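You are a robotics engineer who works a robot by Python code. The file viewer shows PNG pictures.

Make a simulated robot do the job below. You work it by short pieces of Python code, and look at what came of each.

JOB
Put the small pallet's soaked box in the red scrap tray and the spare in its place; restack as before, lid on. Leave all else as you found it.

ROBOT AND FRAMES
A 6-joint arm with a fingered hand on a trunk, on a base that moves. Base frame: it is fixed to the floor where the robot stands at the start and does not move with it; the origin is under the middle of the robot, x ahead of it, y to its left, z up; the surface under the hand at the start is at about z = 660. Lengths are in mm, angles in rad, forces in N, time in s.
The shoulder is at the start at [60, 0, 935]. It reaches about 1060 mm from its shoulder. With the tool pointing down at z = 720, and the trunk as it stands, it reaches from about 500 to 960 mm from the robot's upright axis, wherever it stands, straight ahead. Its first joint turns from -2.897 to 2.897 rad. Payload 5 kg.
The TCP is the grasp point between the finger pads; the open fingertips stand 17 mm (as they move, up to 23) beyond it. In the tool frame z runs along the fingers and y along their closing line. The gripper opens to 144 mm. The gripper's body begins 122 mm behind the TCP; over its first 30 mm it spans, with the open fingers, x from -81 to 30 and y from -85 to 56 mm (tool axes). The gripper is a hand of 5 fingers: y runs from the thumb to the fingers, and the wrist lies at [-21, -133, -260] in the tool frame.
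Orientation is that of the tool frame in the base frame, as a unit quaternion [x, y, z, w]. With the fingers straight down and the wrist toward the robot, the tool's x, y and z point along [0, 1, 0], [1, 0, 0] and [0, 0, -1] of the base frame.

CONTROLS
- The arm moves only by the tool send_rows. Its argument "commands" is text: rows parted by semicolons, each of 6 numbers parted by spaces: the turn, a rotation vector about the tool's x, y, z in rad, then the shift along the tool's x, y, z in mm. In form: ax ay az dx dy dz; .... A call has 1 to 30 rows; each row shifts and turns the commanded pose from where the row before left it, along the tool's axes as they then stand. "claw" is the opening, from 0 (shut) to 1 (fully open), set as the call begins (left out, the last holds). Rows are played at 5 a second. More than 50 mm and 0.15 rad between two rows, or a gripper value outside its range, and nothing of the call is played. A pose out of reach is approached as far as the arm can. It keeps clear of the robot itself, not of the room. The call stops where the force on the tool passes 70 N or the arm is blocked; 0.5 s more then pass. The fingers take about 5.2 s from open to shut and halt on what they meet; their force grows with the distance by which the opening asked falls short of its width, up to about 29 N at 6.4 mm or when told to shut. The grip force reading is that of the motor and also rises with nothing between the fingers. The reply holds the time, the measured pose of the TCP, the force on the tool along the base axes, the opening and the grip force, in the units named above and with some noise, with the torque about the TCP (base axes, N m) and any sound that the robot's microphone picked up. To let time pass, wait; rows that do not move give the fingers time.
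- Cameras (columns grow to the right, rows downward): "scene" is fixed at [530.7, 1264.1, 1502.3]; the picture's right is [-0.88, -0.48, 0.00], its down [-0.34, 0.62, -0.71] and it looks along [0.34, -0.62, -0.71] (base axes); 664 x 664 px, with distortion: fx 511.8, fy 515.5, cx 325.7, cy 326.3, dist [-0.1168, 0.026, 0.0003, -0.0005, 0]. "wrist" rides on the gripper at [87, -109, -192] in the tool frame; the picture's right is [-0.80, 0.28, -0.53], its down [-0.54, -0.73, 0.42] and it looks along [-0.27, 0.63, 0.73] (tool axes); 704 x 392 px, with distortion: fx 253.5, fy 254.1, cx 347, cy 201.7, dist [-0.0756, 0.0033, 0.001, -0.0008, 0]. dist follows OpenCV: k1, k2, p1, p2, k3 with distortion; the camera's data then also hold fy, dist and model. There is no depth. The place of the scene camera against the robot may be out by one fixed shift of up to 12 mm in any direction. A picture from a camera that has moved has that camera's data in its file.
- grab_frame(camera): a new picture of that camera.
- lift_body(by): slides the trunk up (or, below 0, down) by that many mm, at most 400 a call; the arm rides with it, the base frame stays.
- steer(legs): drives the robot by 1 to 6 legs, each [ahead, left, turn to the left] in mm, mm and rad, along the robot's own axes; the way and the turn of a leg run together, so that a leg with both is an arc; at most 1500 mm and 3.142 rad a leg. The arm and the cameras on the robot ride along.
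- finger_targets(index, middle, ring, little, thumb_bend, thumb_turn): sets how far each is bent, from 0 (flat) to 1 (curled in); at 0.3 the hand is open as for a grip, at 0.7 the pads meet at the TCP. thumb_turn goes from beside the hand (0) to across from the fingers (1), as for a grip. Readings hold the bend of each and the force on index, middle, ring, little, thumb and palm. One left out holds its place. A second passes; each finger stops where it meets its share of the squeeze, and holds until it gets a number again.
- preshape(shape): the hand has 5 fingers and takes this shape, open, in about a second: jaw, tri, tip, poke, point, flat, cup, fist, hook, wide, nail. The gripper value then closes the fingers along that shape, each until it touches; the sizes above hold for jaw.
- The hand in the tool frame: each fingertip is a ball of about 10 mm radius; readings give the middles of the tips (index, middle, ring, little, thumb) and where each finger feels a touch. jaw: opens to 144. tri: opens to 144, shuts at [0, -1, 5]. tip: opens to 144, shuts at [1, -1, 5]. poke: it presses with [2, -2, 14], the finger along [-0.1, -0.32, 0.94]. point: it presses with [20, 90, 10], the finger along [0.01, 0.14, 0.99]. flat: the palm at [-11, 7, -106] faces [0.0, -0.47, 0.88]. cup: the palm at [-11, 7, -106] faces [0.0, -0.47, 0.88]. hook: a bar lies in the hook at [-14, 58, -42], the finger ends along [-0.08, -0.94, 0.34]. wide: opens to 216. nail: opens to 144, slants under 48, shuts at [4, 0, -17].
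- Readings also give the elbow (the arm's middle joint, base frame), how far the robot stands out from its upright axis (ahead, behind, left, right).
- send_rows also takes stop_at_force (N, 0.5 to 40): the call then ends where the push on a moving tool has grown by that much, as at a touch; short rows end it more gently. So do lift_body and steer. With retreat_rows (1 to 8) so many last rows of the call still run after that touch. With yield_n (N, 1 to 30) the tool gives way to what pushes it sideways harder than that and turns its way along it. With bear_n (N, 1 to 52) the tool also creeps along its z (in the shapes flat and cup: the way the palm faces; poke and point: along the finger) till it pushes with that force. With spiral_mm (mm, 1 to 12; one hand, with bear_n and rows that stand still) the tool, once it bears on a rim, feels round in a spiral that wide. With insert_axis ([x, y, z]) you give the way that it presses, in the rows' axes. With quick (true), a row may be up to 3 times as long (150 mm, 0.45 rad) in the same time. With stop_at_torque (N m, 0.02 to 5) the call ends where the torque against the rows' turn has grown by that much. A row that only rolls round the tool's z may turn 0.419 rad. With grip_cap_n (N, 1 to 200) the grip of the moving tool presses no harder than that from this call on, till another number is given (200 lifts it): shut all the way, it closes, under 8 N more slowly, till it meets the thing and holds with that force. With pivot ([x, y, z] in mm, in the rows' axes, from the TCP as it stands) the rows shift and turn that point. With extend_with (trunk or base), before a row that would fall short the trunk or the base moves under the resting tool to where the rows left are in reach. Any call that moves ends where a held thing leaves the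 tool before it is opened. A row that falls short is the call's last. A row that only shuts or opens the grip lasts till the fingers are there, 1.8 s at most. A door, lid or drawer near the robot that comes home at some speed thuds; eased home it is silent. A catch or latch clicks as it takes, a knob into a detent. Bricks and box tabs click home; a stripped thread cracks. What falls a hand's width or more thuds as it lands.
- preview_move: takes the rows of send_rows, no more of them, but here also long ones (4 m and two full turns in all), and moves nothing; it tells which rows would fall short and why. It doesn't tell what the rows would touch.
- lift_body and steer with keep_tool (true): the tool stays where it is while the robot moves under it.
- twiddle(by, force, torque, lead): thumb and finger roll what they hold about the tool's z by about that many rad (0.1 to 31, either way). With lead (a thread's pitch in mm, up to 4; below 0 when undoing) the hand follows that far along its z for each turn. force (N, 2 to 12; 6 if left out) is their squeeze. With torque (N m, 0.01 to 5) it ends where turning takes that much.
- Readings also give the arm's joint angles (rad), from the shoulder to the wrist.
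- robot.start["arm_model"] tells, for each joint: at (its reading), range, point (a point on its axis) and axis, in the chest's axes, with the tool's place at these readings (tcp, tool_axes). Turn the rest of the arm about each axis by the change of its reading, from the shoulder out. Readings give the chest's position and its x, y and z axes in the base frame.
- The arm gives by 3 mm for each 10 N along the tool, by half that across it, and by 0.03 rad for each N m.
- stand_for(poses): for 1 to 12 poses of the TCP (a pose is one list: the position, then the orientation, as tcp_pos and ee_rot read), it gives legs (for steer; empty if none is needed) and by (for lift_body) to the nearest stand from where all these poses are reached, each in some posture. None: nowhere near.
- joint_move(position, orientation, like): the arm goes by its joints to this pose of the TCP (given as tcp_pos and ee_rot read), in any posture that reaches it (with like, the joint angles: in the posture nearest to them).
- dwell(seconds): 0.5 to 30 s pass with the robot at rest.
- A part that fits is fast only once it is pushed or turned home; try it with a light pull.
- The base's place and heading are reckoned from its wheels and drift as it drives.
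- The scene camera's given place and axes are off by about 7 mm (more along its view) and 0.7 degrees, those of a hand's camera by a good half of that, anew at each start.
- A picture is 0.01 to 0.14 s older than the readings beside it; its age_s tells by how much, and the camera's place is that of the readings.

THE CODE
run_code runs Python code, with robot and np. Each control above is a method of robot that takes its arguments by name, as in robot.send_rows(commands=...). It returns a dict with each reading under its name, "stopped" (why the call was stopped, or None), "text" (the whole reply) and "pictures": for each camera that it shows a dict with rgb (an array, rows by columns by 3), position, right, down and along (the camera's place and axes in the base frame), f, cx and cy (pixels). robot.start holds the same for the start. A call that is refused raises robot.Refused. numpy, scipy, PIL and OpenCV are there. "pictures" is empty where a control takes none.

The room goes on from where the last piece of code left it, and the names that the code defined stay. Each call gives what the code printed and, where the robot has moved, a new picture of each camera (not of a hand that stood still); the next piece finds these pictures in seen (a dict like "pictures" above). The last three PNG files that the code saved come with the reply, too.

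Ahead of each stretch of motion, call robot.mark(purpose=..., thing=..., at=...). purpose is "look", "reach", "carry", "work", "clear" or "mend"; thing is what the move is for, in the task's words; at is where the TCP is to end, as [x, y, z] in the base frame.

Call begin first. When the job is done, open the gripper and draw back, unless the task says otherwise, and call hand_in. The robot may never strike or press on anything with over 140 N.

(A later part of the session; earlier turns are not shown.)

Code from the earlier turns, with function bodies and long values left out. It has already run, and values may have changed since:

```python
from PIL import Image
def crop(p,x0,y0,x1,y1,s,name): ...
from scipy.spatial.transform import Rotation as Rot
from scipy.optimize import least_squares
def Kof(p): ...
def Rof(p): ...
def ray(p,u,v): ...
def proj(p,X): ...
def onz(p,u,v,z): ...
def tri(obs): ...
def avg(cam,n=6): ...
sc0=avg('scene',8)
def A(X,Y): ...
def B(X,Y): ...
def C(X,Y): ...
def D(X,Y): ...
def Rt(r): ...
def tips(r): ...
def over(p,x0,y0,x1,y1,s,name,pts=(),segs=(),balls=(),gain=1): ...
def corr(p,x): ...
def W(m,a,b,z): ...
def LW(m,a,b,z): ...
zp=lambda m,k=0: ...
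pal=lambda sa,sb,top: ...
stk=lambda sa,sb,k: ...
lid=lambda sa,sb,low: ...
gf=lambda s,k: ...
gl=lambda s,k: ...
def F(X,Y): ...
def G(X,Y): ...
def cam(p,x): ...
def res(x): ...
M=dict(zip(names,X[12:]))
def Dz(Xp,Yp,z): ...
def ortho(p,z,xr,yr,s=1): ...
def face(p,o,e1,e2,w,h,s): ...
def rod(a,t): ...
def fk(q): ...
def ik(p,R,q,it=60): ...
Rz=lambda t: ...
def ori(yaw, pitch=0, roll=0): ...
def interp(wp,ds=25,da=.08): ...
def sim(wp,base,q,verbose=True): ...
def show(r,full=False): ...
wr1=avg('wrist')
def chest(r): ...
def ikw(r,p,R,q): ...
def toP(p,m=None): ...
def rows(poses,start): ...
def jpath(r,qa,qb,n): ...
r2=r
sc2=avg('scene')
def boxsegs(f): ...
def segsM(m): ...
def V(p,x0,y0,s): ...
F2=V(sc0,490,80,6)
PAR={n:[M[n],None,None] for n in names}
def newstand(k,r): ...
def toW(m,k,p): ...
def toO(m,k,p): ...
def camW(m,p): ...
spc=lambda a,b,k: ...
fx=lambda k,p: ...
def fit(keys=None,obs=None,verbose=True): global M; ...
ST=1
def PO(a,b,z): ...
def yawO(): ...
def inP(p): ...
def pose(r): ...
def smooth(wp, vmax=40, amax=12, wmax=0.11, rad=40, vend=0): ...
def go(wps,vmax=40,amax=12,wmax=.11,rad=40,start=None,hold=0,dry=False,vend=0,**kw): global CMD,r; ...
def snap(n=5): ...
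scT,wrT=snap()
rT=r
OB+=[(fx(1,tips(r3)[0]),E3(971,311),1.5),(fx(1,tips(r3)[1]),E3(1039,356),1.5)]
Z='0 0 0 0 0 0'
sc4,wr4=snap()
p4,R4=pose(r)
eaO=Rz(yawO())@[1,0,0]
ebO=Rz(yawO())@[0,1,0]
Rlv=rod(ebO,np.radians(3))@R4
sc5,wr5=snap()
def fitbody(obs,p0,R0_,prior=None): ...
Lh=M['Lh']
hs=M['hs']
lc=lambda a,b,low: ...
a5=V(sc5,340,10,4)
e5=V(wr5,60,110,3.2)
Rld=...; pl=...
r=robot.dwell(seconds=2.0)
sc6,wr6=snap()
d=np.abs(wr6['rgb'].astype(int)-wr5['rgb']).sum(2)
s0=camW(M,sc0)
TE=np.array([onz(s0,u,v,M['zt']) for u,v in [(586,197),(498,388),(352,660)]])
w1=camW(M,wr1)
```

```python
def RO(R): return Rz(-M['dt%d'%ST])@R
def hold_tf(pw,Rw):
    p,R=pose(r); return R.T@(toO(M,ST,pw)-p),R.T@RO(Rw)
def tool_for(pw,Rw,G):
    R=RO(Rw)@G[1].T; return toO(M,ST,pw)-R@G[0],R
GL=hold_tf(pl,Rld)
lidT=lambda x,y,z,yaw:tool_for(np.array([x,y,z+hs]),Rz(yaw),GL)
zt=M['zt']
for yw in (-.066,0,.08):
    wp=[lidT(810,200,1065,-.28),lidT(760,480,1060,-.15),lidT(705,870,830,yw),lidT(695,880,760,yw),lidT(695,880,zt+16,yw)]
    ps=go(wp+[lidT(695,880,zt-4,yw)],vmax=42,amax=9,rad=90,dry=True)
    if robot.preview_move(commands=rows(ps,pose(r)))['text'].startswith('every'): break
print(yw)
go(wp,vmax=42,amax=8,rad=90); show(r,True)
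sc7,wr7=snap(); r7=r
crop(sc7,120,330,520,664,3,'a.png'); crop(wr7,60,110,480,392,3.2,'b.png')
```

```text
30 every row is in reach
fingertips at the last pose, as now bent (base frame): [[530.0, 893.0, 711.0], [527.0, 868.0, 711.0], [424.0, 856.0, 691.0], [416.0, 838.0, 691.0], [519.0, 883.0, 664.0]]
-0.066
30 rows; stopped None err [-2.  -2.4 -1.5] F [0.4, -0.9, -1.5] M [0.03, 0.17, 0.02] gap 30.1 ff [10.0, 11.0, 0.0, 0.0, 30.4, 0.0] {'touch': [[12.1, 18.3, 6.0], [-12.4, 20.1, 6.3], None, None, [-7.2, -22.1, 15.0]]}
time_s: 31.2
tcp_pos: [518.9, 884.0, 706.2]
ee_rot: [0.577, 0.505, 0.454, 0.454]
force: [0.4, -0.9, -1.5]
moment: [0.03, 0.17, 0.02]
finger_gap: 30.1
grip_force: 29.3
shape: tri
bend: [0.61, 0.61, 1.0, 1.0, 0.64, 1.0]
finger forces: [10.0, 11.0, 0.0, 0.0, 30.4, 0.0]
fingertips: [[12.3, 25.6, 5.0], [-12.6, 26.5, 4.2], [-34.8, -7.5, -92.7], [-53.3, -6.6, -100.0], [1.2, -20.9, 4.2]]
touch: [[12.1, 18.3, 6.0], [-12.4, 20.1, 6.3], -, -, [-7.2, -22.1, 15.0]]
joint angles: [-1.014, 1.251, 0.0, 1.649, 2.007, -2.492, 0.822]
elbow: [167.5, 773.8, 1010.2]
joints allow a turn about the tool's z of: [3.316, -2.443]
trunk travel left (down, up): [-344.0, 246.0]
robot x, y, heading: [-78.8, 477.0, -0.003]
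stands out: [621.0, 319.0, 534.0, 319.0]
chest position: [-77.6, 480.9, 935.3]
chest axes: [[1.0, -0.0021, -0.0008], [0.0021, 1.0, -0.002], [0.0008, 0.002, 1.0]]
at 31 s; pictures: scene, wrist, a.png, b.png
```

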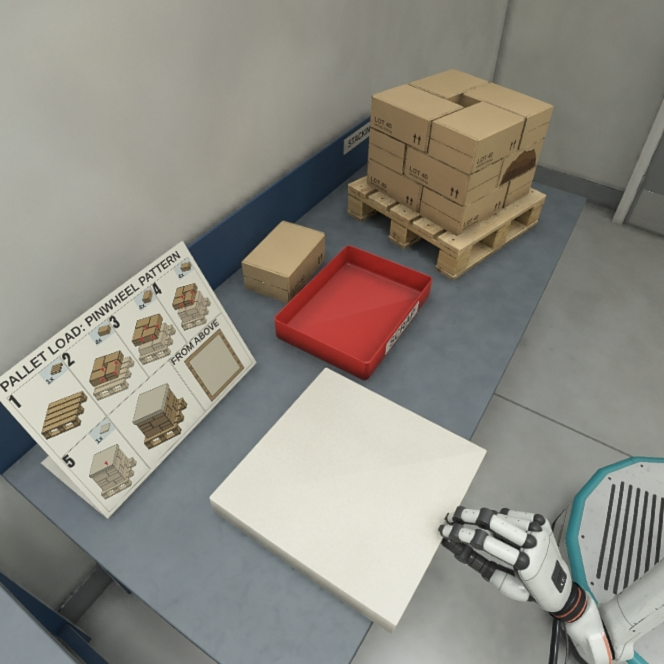

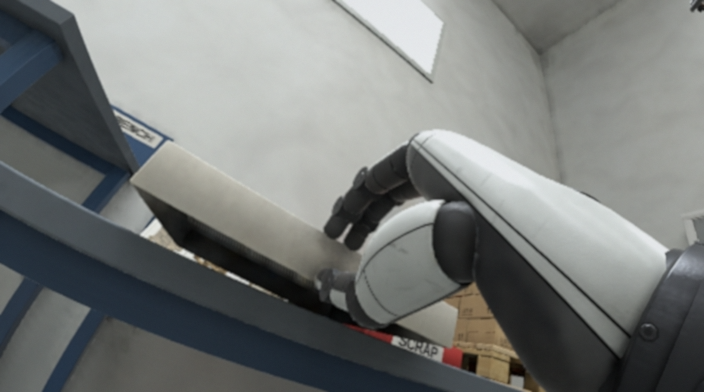

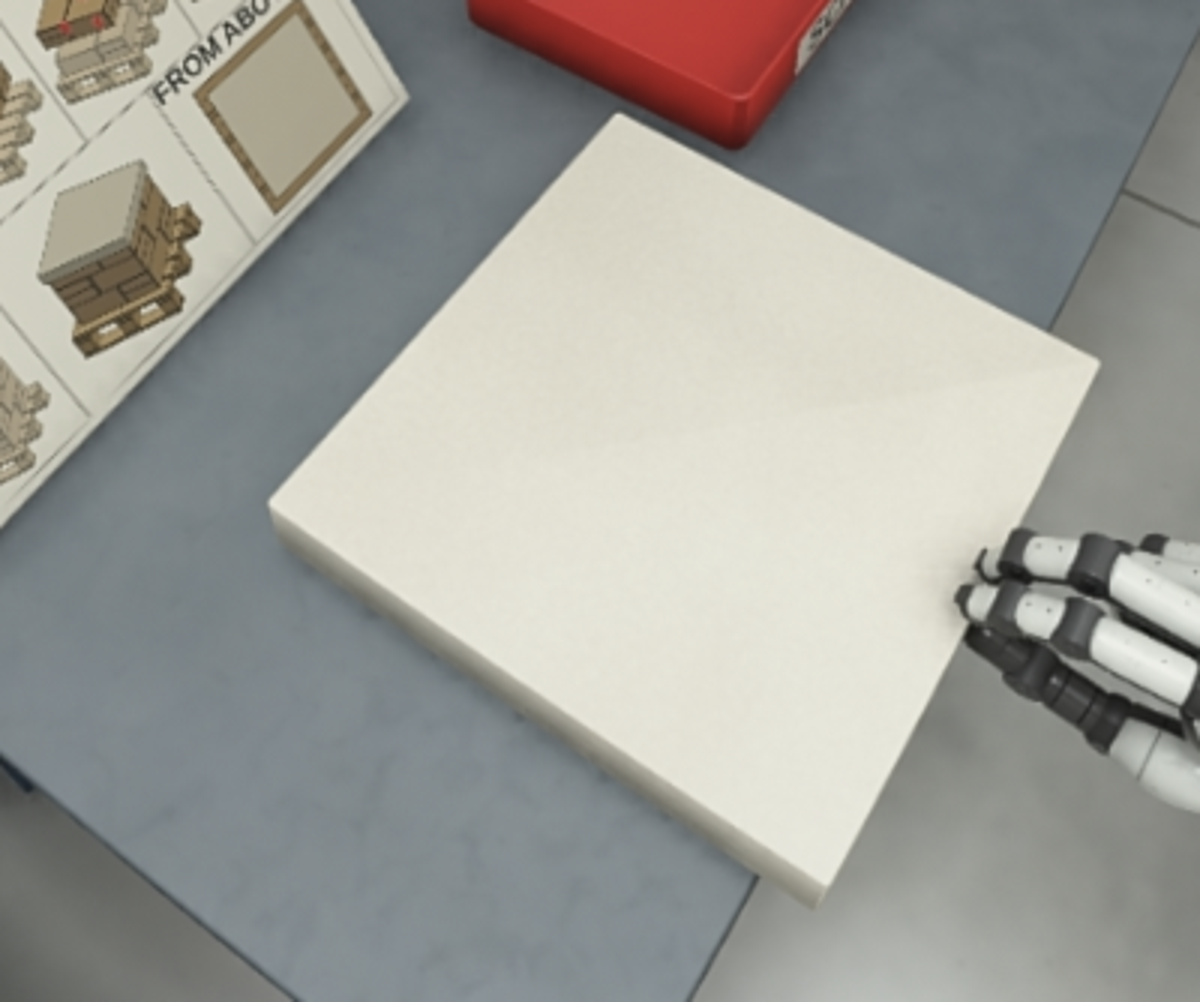

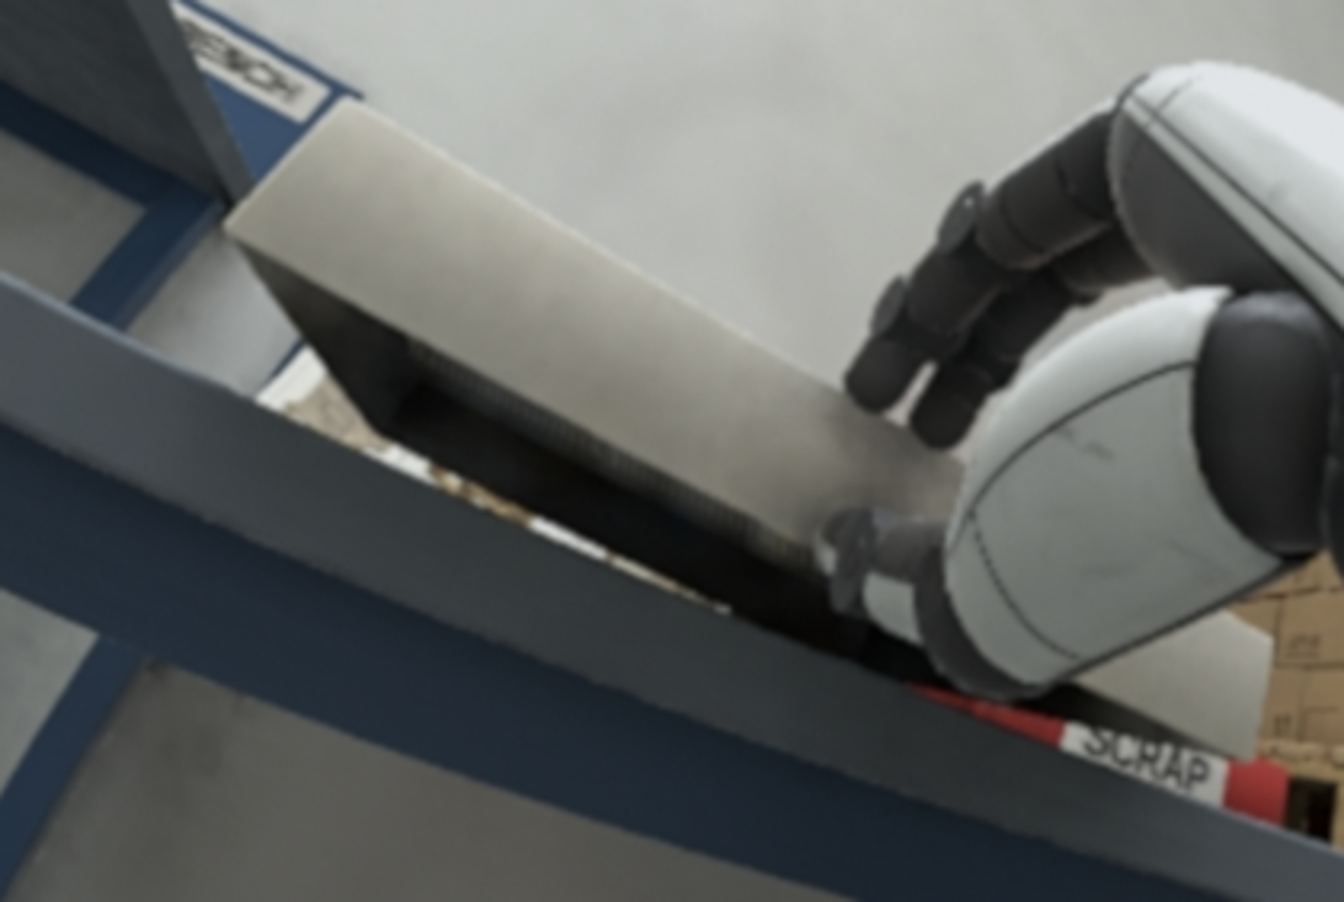

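```python
a7=V(sc7,120,330,3); e7=V(wr7,60,110,3.2)
pl,Rld=fitbody([(lc(-1,1,0),a7(828,886)),(lc(-1,1,1),a7(816,910)),(lc(1,1,0),a7(269,502)),(lc(1,-1,0),a7(618,112)),(lc(-1,-1,0),a7(1101,361)),(lc(-1,1,0),e7(343,95)),(lc(-1,1,1),e7(222,229)),(lc(-1,-1,1),e7(1255,762)),(lc(-1,-1,0),e7(1273,636)),(lc(1,-1,1),e7(857,662)),(lc(1,1,1),e7(378,434))],np.array([695,880,725.]),Rz(-.066))
w7=camW(M,wr7)
for X_,Y_ in [(10,275),(260,400),(530,530),(730,613),(1280,828)]:
    d=ray(w7,*e7(X_,Y_)[1:]); o=w7['position']; n=np.array([1,-.066,0]); t=(n@[553,880,0]-n@o)/(n@d); print(o+t*d)
GL=hold_tf(pl,Rld)
go([lidT(pl[0],pl[1],zt+5,-.066),lidT(pl[0],pl[1],zt-1,-.066)],vmax=2.5,amax=1.5,wmax=.01,rad=3,hold=3,stop_at_force=2)
show(r)
sc8,wr8=snap(); r8=r
crop(wr8,60,110,480,392,3.2,'b.png')
```

```text
pos [691.7 877.  727.1] ypr deg [-4.5 -1.1  2.2] res [-1.   1.8 -1.2  2.1 -2.8  1.6 -1.9 -0.6 -1.1  0.1  1.2  0.4  0.6  0.3  1.3 -0.1  2.4  0.6  1.2  1.   0.8 -0.3]
[ 567.7 1102.9  659.8]
[ 563.5 1039.1  659.8]
[558.6 965.6 658.3]
[554.6 904.9 659. ]
[538.7 662.7 658.5]
11 rows; stopped None err [ 0.2  1.3 -1.3] F [-0.5, 0.3, -1.7] M [0.05, 0.1, 0.0] gap 30.1 ff [9.9, 11.4, 0.0, 0.1, 30.2, 0.1] {'mean force': [0.04, -0.08, -0.94], 'touch': [[11.7, 19.3, 6.3], [-11.8, 20.3, 5.8], None, None, [-7.2, -22.0, 15.3]]}
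{'stopped': None, 'time_s': 33.6, 'tcp_pos': [518.5, 882.5, 688.8], 'ee_rot': [0.571, 0.518, 0.444, 0.456], 'force': [-0.5, 0.3, -1.7], 'moment': [0.05, 0.1, 0.0], 'finger_gap': 30.1, 'grip_force': 29.7, 'finger forces': [9.9, 11.4, 0.0, 0.1, 30.2, 0.1], 'joint angles': [-1.011, 1.278, 0.0, 1.648, 1.981, -2.475, 0.801], 'robot x, y, heading': [-78.8, 477.0, -0.003], 'chest position': [-77.6, 480.8, 935.3]}
{'mean force': [0.04, -0.08, -0.94], 'touch': [[11.7, 19.3, 6.3], [-11.8, 20.3, 5.8], None, None, [-7.2, -22.0, 15.3]], "joints allow a turn about the tool's z of": [3.491, -2.443]}
at 34 s; pictures: scene, wrist, b.png
```

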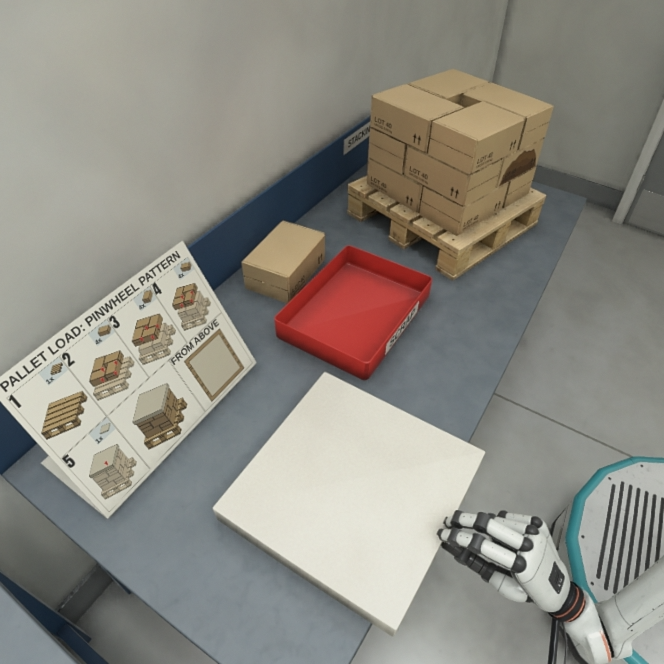

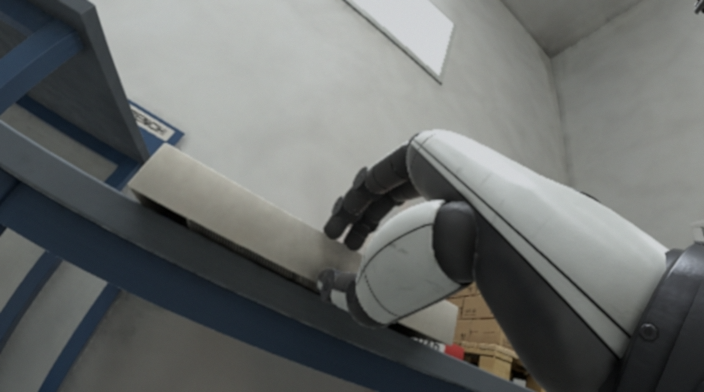

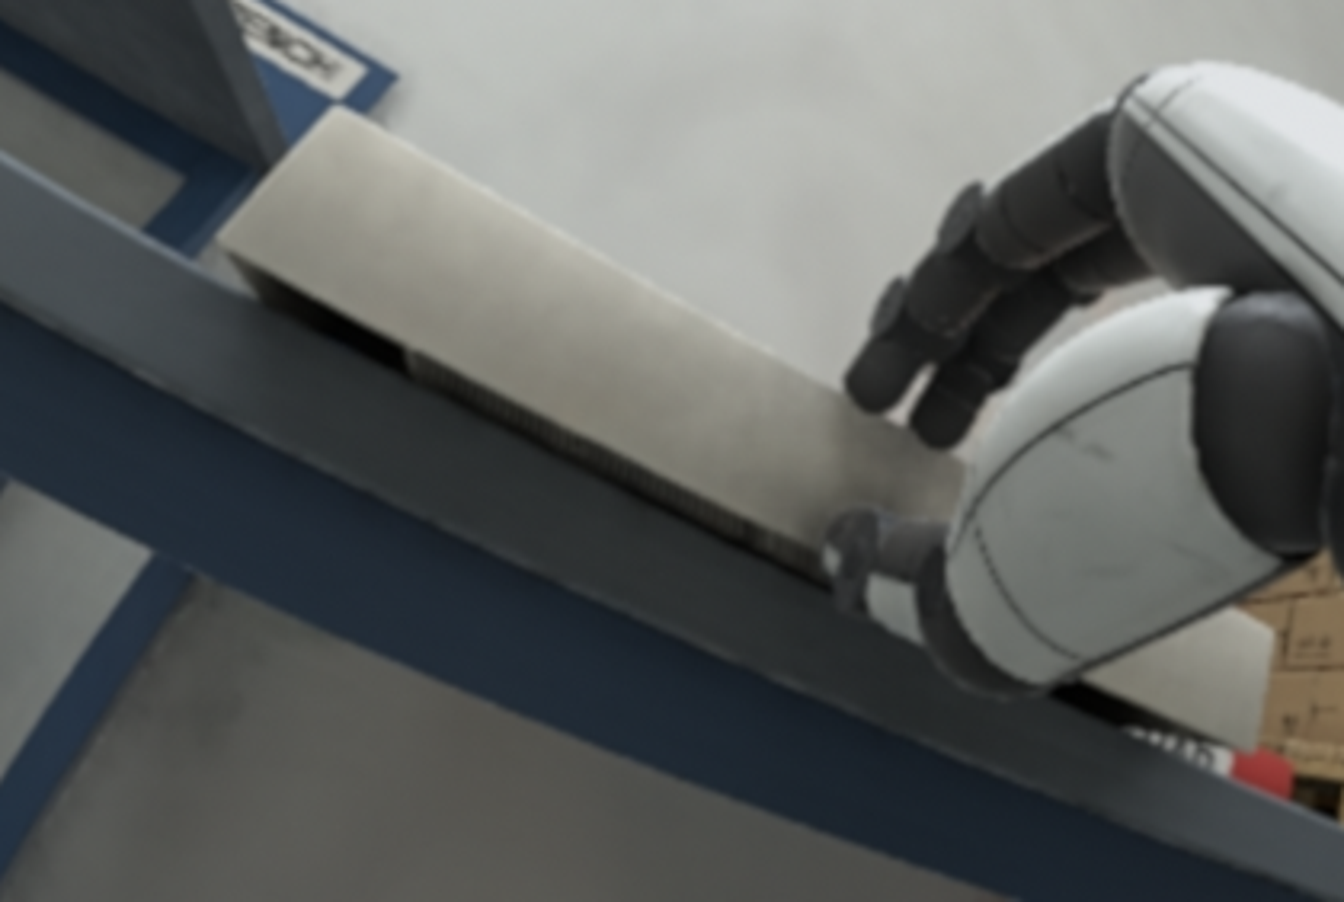

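```python
p,R=pose(r)
go([(p+[0,0,-4],rod([1,0,0],.012)@rod([0,1,0],-.008)@R)],vmax=1.3,amax=1,wmax=.01,hold=2,stop_at_force=2)
rLid=r
robot.mark(purpose='clear',thing='lid',at=[480,880,690])
r=robot.send_rows(commands=';'.join([Z]*2),claw=.5); show(r)
sc9,wr9=snap(8); r9=r
crop(wr9,60,110,480,392,3.2,'b.png'); crop(sc9,120,330,520,664,3,'a.png'); crop(sc9,350,55,570,245,6,'c.png')
```

```text
6 rows; stopped stopped in row 6: the force on the tool changed by as much as was asked; the commanded pose now lies on the row's line, as far along as the tool got err [-1.  -0.9  1.2] F [-0.2, 1.6, 2.0] M [0.03, 0.11, 0.03] gap 30.1 ff [10.9, 11.9, 0.1, 0.1, 29.1, 0.1] {'mean force': [0.0, 0.77, 0.28], 'touch': [[11.9, 18.6, 5.8], [-12.4, 19.9, 5.8], None, None, [-6.9, -21.7, 15.0]], 'stopped in row 6': "the force on the tool changed by as much as was asked; the commanded pose now lies on the row's line, as far along as the tool got"}
{'stopped': None, 'time_s': 37.1, 'tcp_pos': [517.5, 881.3, 685.8], 'ee_rot': [0.57, 0.516, 0.447, 0.457], 'force': [0.6, -1.1, -0.8], 'moment': [0.01, -0.03, -0.01], 'finger_gap': 72.8, 'grip_force': 0.0, 'finger forces': [0.0, 0.0, 0.1, 0.0, 0.0, 0.0], 'joint angles': [-1.009, 1.293, 0.0, 1.632, 1.99, -2.491, 0.817], 'robot x, y, heading': [-78.8, 477.0, -0.003], 'chest position': [-77.7, 480.8, 935.3]}
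{'mean force': [-0.07, 0.14, 0.53], "joints allow a turn about the tool's z of": [3.316, -2.443]}
at 37 s; pictures: scene, wrist, b.png, a.png, c.png
```

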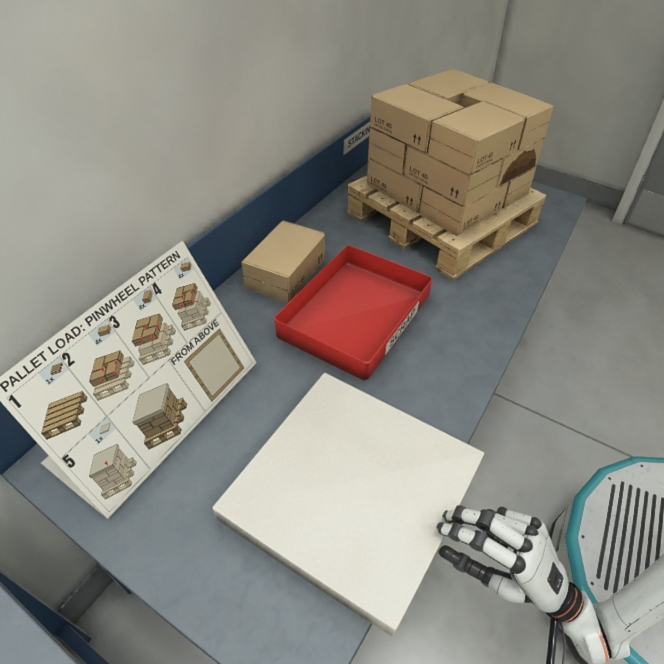

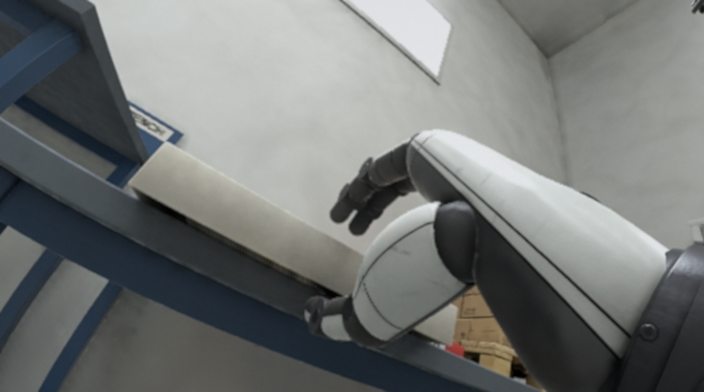

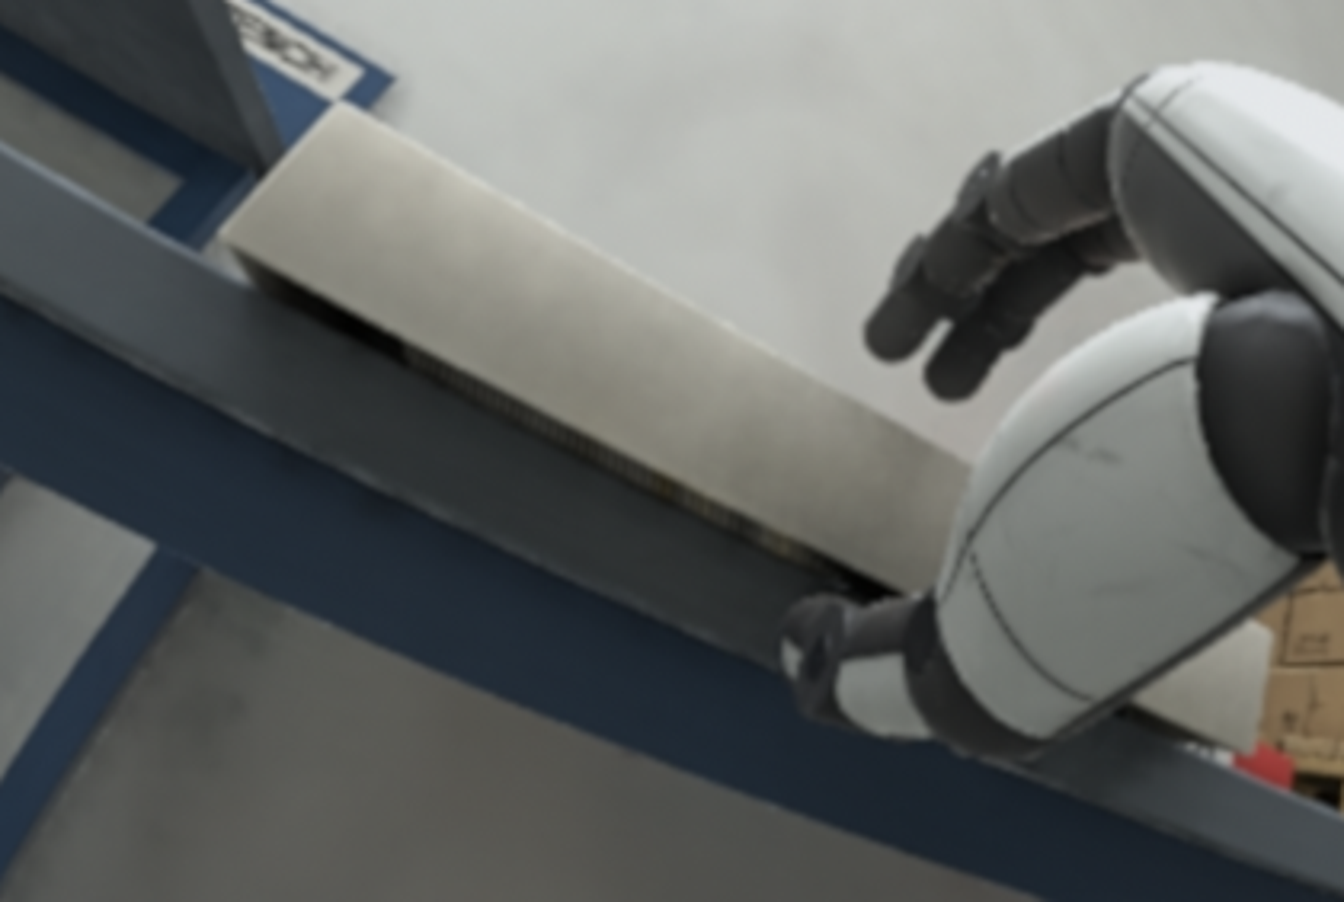

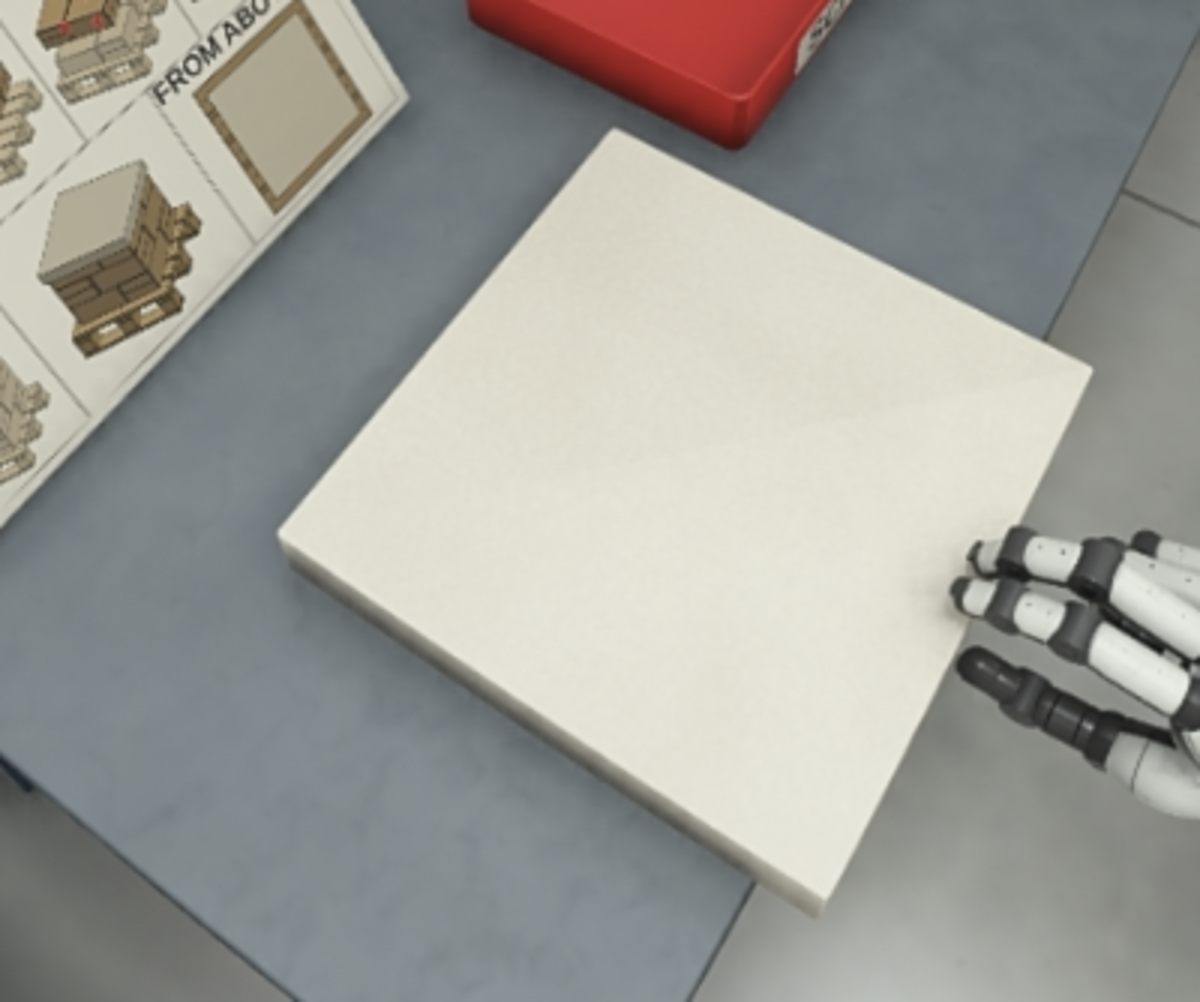

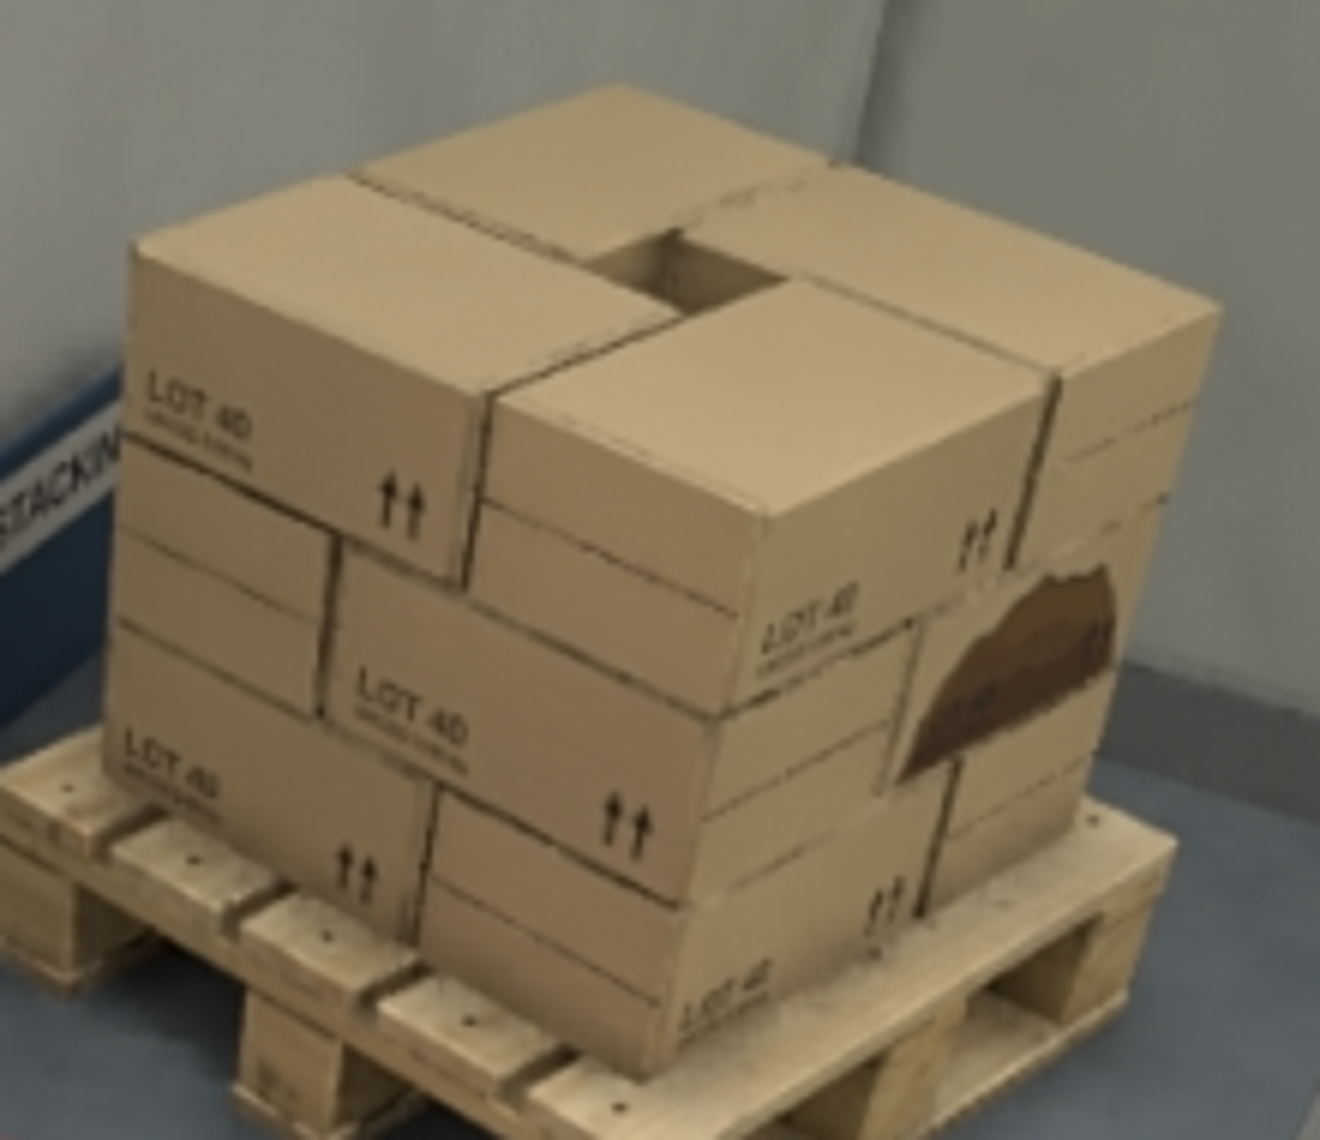

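```python
c9=V(sc9,350,55,6); a9=V(sc9,120,330,3); e9=V(wr9,60,110,3.2)
PAR['zt']=[661,660.5,1.0]
for n,v in dict(tx=692,ty=877,tt=-.07).items(): PAR[n]=[v,None,None]
lt=lambda a,b,low:(lambda m:np.array([m['tx'],m['ty'],m['zt']+(1-low)*m['hs']])+Rz(m['tt'])@[a*m['Lh'],b*m['Lh'],0])
OB+=[(f,o,.7) for f,o in [(stk(-1,1,3),c9(762,518)),(stk(1,1,3),c9(130,245)),(stk(1,-1,3),c9(620,83)),(stk(-1,-1,3),c9(1225,305)),(gf(-1,3),c9(1057,378)),(gl(-1,3),c9(490,397)),
 (lt(-1,1,0),a9(826,903)),(lt(1,1,0),a9(277,534)),(lt(1,-1,0),a9(613,127)),(lt(-1,-1,0),a9(1094,369))]]
OB+=[(f,o,1.2) for f,o in [(lt(-1,1,0),e9(339,100)),(lt(-1,1,1),e9(217,237)),(lt(-1,-1,1),e9(1256,755)),(lt(-1,-1,0),e9(1273,629))]]
fit(verbose=False); print({k:round(float(v),3) for k,v in M.items()})
# finger shape
def ontool(p,rr,u,v,x):
    c=camW(M,p); o=toO(M,1,c['position']); d=RO(np.eye(3))@ray(c,u,v); P_,R_=pose(rr); o=R_.T@(o-P_); d=R_.T@d; return o+d*(x-o[0])/d[0]
for nm,pts_,x in [('index',[(850,467),(680,372),(597,312)],20),('itip',[(558,258)],11.6),('middle',[(768,270),(655,228)],-3),('thumb',[(535,688),(655,700)],10)]:
    print(nm,[ontool(scT,rT,*F2(*q)[1:],x) for q in pts_])
print('index@69',[ontool(sc2,r2,*F2(*q)[1:],19) for q in [(850,467),(683,365),(590,350)]])
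c=camW(M,sc9); zT=zp(M,3)
print('hole',[toP(onz(c,*c9(*q)[1:],zT)) for q in [(578,263),(676,231),(792,279),(684,318)]],zT)
p,R=pose(r); yw=-.066
pa=p+Rz(yw)@[-35,0,0]; pb=np.array([480,800,830.]); Rb=ori(0.05,np.radians(70))
qb,e,s=ikw(r,pb,Rb,r['joint angles']); print(qb,e)
pc=np.array([470,215,1085.]); qc,e,s=ikw(r,pc,ori(yawO()),[0.65,0.02,0,1.57,-0.08,1.1,-0.66]); print(qc,e)
jp=jpath(r,qb,qc,12)
for P_,R_ in jp: print(P_)
```

```text
{'cx': 840.69, 'cy': -9.591, 'th': -0.358, 'zt': 660.786, 'hp': 101.104, 'Pa': 199.463, 'Pb': 198.859, 'Sh': 161.072, 'H': 83.869, 'Lh': 170.804, 'zl': 1018.026, 'hs': 43.054, 'g': 33.475, 'lx': -0.019, 'ly': -0.839, 'lth': 0.002, 'px': 0.216, 'py': -0.134, 's0': -3.935, 'w0': 5.15, 's1': -0.374, 'w1': -0.533, 's2': -2.065, 'w2': 4.967, 's3': 0.008, 'w3': 0.003, 's4': 0.001, 'w4': -0.006, 's5': 0.002, 'w5': -0.003, 'dx1': -1.628, 'dy1': 0.391, 'dt1': 0.012, 'spx': 1108.955, 'spy': 424.303, 'spt': 0.041, 'BL': 194.533, 'BW': 127.595, 'tx': 692.116, 'ty': 877.275, 'tt': -0.072}
index [array([  20. ,   42.6, -114.7]), array([ 20. ,  55.4, -50.2]), array([ 20. ,  66.5, -16.5])]
itip [array([11.6, 77.3,  5.2])]
middle [array([ -3. ,  88.6, -61.7]), array([ -3. ,  91.4, -20. ])]
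thumb [array([ 10. , -77.4, -27.1]), array([ 10. , -64.8, -71.5])]
index@69 [array([  19. ,   42.6, -114.9]), array([ 19. ,  57.9, -50.6]), array([ 19. ,  53. , -17.6])]
hole [array([  29.9,   31.2, 1013.5]), array([  27. ,  -31.4, 1013.5]), array([ -35.9,  -28.5, 1013.5]), array([ -33.7,   41.9, 1013.5])] 1013.4965226049992
[-0.9  0.7  0.   2.3  1.6 -2.2  0.6] 9.134440273801816e-06
[ 0.6 -0.1  0.   1.6 -0.2  1.1 -0.6] 4.8260524660679596e-05
[540.2 764.8 831.9]
[594.5 732.4 836.2]
[642.3 700.7 846.4]
[681.7 666.3 863.3]
[710.4 626.2 885.9]
[726.  578.7 912.2]
[726.2 522.9 939.9]
[709.5 460.1 967.7]
[675.  392.7 995.1]
[ 622.3  325.3 1023.1]
[ 552.9  263.8 1052.7]
[ 470.  215. 1085.]
at 37 s; pictures: none, as the robot has not moved
```

```python
pc=np.array([480,203,1075.]); qc,e,s=ikw(r,pc,ori(yawO()),qc)
def jpath2(r,qa,qb,n,bump):
    o,Rc=chest(r); out=[]
    for t in np.linspace(0,1,n+1)[1:]:
        p_,R_,_,_=fk(qa+(qb-qa)*t+np.array(bump)*np.sin(np.pi*t)); out.append((o+Rc@p_,Rot.from_matrix(Rc@R_).as_matrix()))
    return out
BUMP=[0,-.25,0,.35,0,0,0]
jp=jpath2(r,qb,qc,19,BUMP)
first=smooth([pose(r),(pa,R),(pa+[-5,-15,60],R),(pb,Rb)],vmax=36,amax=10,rad=15,vend=36)
ps=first+jp
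for P_,R_ in ps: print(P_,P_+R_@[0,-85,12],inP(P_+R_@[0,95,12]))
c=rows(ps,pose(r)); print(len(ps),np.abs(np.array([[np.linalg.norm(np.array(x.split(),float)[:3]),np.linalg.norm(np.array(x.split(),float)[3:])] for x in c.split(';')])).max(0).tolist())
t=robot.preview_move(commands=c)['text']; print(t)
if t.startswith('every') and len(ps)<=30 and min((P_+R_@[0,-85,12])[2] for P_,R_ in jp)>745:
    robot.mark(purpose='reach',thing='top front box',at=[748,30,1000])
    r=robot.send_rows(commands=c,claw=1.0); show(r,True)
```

```text
[511.5 881.7 685.8] [508.  885.2 600.1] [-600.3  729.5  776.9]
[496.8 882.7 685.8] [493.3 886.2 600.1] [-614.3  725.1  777. ]
[481.4 880.1 699.8] [477.9 883.6 614.1] [-627.8  717.2  790.9]
[478.9 872.6 729.9] [475.4 876.1 644.2] [-627.4  709.3  821.1]
[477.9 859.  757.6] [472.4 862.  672. ] [-621.7  698.   848.1]
[478.6 839.3 781.7] [468.9 841.2 696.5] [-610.6  683.4  870.7]
[479.3 819.7 805.9] [465.5 820.2 721.1] [-599.7  668.9  893. ]
[480. 800. 830.] [462.2 799.1 746. ] [-589.   654.5  915.2]
[507.6 764.  834.5] [483.6 770.7 752.4] [-541.1  624.5  915.9]
[530.3 730.5 836.9] [500.5 744.2 757.5] [-499.7  595.9  913.4]
[548.6 700.1 838.2] [513.5 719.8 762.3] [-464.6  569.8  909. ]
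[563.4 673.  839.3] [523.3 697.6 767.5] [-434.9  546.6  904.2]
[575.4 648.7 841.3] [530.7 677.1 773.7] [-409.8  526.3  900. ]
[585.3 626.6 844.6] [536.2 657.7 781.4] [-388.3  508.5  897.3]
[593.6 605.9 849.8] [540.4 638.4 790.8] [-369.6  492.4  896.7]
[600.6 585.3 857.2] [543.5 618.4 802.2] [-352.8  476.9  898.8]
[606.3 563.9 867. ] [545.7 596.6 815.7] [-337.5  460.9  903.6]
[610.6 540.4 879.1] [546.7 572.1 831.3] [-323.2  442.9  911.1]
[613.1 514.  893.4] [546.1 544.1 848.9] [-310.   421.7  921. ]
[613.1 484.1 909.9] [543.3 512.3 868.6] [-298.   396.2  933.2]
[610.  450.2 928.3] [537.6 476.7 890.4] [-287.9  365.5  947.3]
[602.7 412.5 948.6] [528.1 437.6 914.2] [-280.4  329.2  963. ]
[590.5 371.6 970.6] [514.  395.8 940.1] [-276.4  287.2  980.3]
[572.5 328.5 994.4] [494.5 352.8 968.1] [-277.2  239.9  998.9]
[ 548.2  284.8 1019.8] [469.  310.1 998.1] [-283.8  188.5 1018.9]
[ 517.2  242.3 1046.8] [ 437.7  269.7 1029.8] [-297.3  134.5 1040.3]
[ 480.  203. 1075.] [ 400.7  233.7 1063. ] [-318.3   80.  1063. ]
27 [0.12524865228815837, 61.041924986029066]
every row is in reach
fingertips at the last pose, as now bent (base frame): [[529.0, 196.0, 1068.0], [521.0, 174.0, 1068.0], [460.0, 173.0, 1151.0], [453.0, 157.0, 1161.0], [437.0, 219.0, 1068.0]]
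Traceback (most recent call last):
  File "code26", line 17, in <module>
    r=robot.send_rows(commands=c,claw=1.0); show(r,True)
Refused: row 24 steps farther than a row can; nothing moved
at 37 s; pictures: scene, wrist
```

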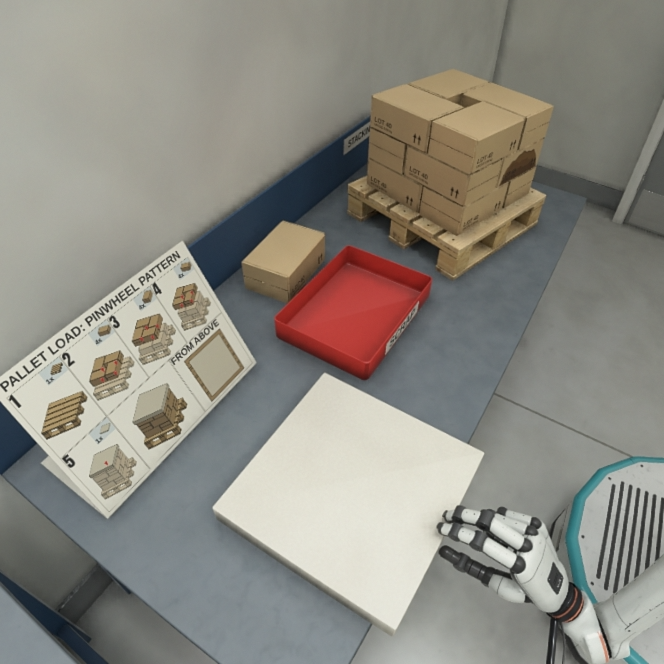

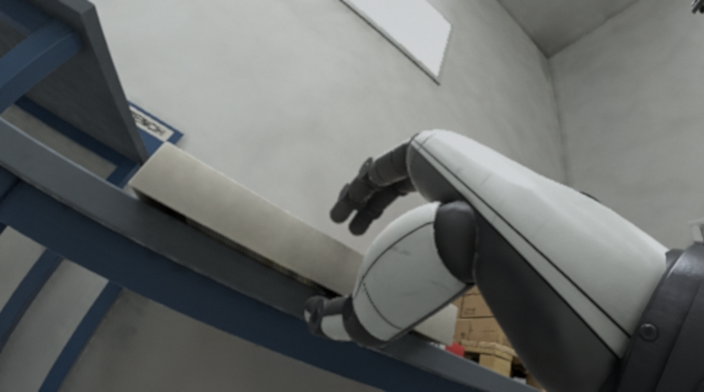

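```python
def resample(start,fine,n,slow_end=True,slow_start=False):
    al=[start]+fine
    s=np.cumsum([max(np.linalg.norm(b[0]-a[0])/50,Rot.from_matrix(a[1].T@b[1]).magnitude()/.15) for a,b in zip(al[:-1],al[1:])])
    v=np.ones(n)
    if slow_end: v[-1]=.35; v[-2]=.7
    if slow_start: v[0]=.35; v[1]=.7
    t=np.cumsum(v)/v.sum()*s[-1]; print('load',s[-1]/v.sum())
    return [fine[int(np.argmin(abs(s-x)))] for x in t]
ps=first+resample((pb,Rb),jpath2(r,qb,qc,600,BUMP),21)
c=rows(ps,pose(r)); t=robot.preview_move(commands=c)['text']; assert t.startswith('every'),t
r=robot.send_rows(commands=c,claw=1.0); show(r)
assert r['stopped'] is None and r['tcp_pos'][2]>1068
sc10,wr10=snap(); r10=r
r=robot.steer(legs=[[254,-166,0]]); show(r,True)
ST=2; newstand(2,r)
for n in 'xyt': PAR['d%s2'%n][0]=PAR['d%s2'%n][1]=M['d%s1'%n]
M={n:v[0] for n,v in PAR.items()}
sc11,wr11=snap(); r11=r
def segsS(m): return boxsegs(lambda a,b,k:stk(a,b,3*k)(m))+boxsegs(lambda a,b,k:pal(a,b,k)(m))
crop(wr10,200,0,704,300,3,'a.png'); crop(wr11,150,0,654,392,3,'b.png')
over(camW(M,sc11),400,0,600,150,6,'c.png',balls=toW(M,2,tips(r)),gain=1.3)
```

```text
load 0.7272595264253485
{'stopped': None, 'time_s': 44.4, 'tcp_pos': [481.2, 201.0, 1071.3], 'ee_rot': [0.825, 0.565, 0.0, -0.002], 'force': [-0.5, 0.3, 0.6], 'moment': [-0.01, 0.01, 0.02], 'finger_gap': 143.4, 'grip_force': 0.2, 'finger forces': [0.0, 0.0, 0.0, 0.1, 0.0, 0.0], 'joint angles': [0.592, -0.012, 0.0, 1.574, -0.138, 1.119, -0.579], 'robot x, y, heading': [-78.8, 477.0, -0.003], 'chest position': [-77.7, 477.6, 934.5]}
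{"joints allow a turn about the tool's z of": [1.92, -1.571]}
time_s: 46.5
tcp_pos: [733.1, 31.9, 1071.7]
ee_rot: [0.826, 0.564, 0.0, -0.002]
force: [-1.0, 0.7, 0.9]
moment: [-0.02, -0.02, -0.03]
finger_gap: 143.4
grip_force: 0.0
shape: tri
bend: [0.3, 0.3, 0.95, 0.96, 0.31, 0.97]
finger forces: [0.0, 0.1, 0.1, 0.1, 0.1, 0.0]
fingertips: [[12.5, 80.5, 5.3], [-12.3, 82.4, 7.1], [-34.3, -10.2, -77.6], [-50.9, -11.9, -88.4], [0.2, -83.5, 3.2]]
joint angles: [0.593, -0.012, 0.0, 1.574, -0.138, 1.121, -0.581]
elbow: [265.3, 290.7, 1288.8]
trunk travel left (down, up): [-344.0, 246.0]
robot x, y, heading: [175.4, 312.7, -0.004]
stands out: [661.0, 319.0, 319.0, 371.0]
chest position: [174.9, 310.3, 933.8]
chest axes: [[1.0, -0.0034, -0.0002], [0.0034, 1.0, 0.0], [0.0002, 0.0, 1.0]]
at 46 s; pictures: scene, wrist, a.png, b.png, c.png
```

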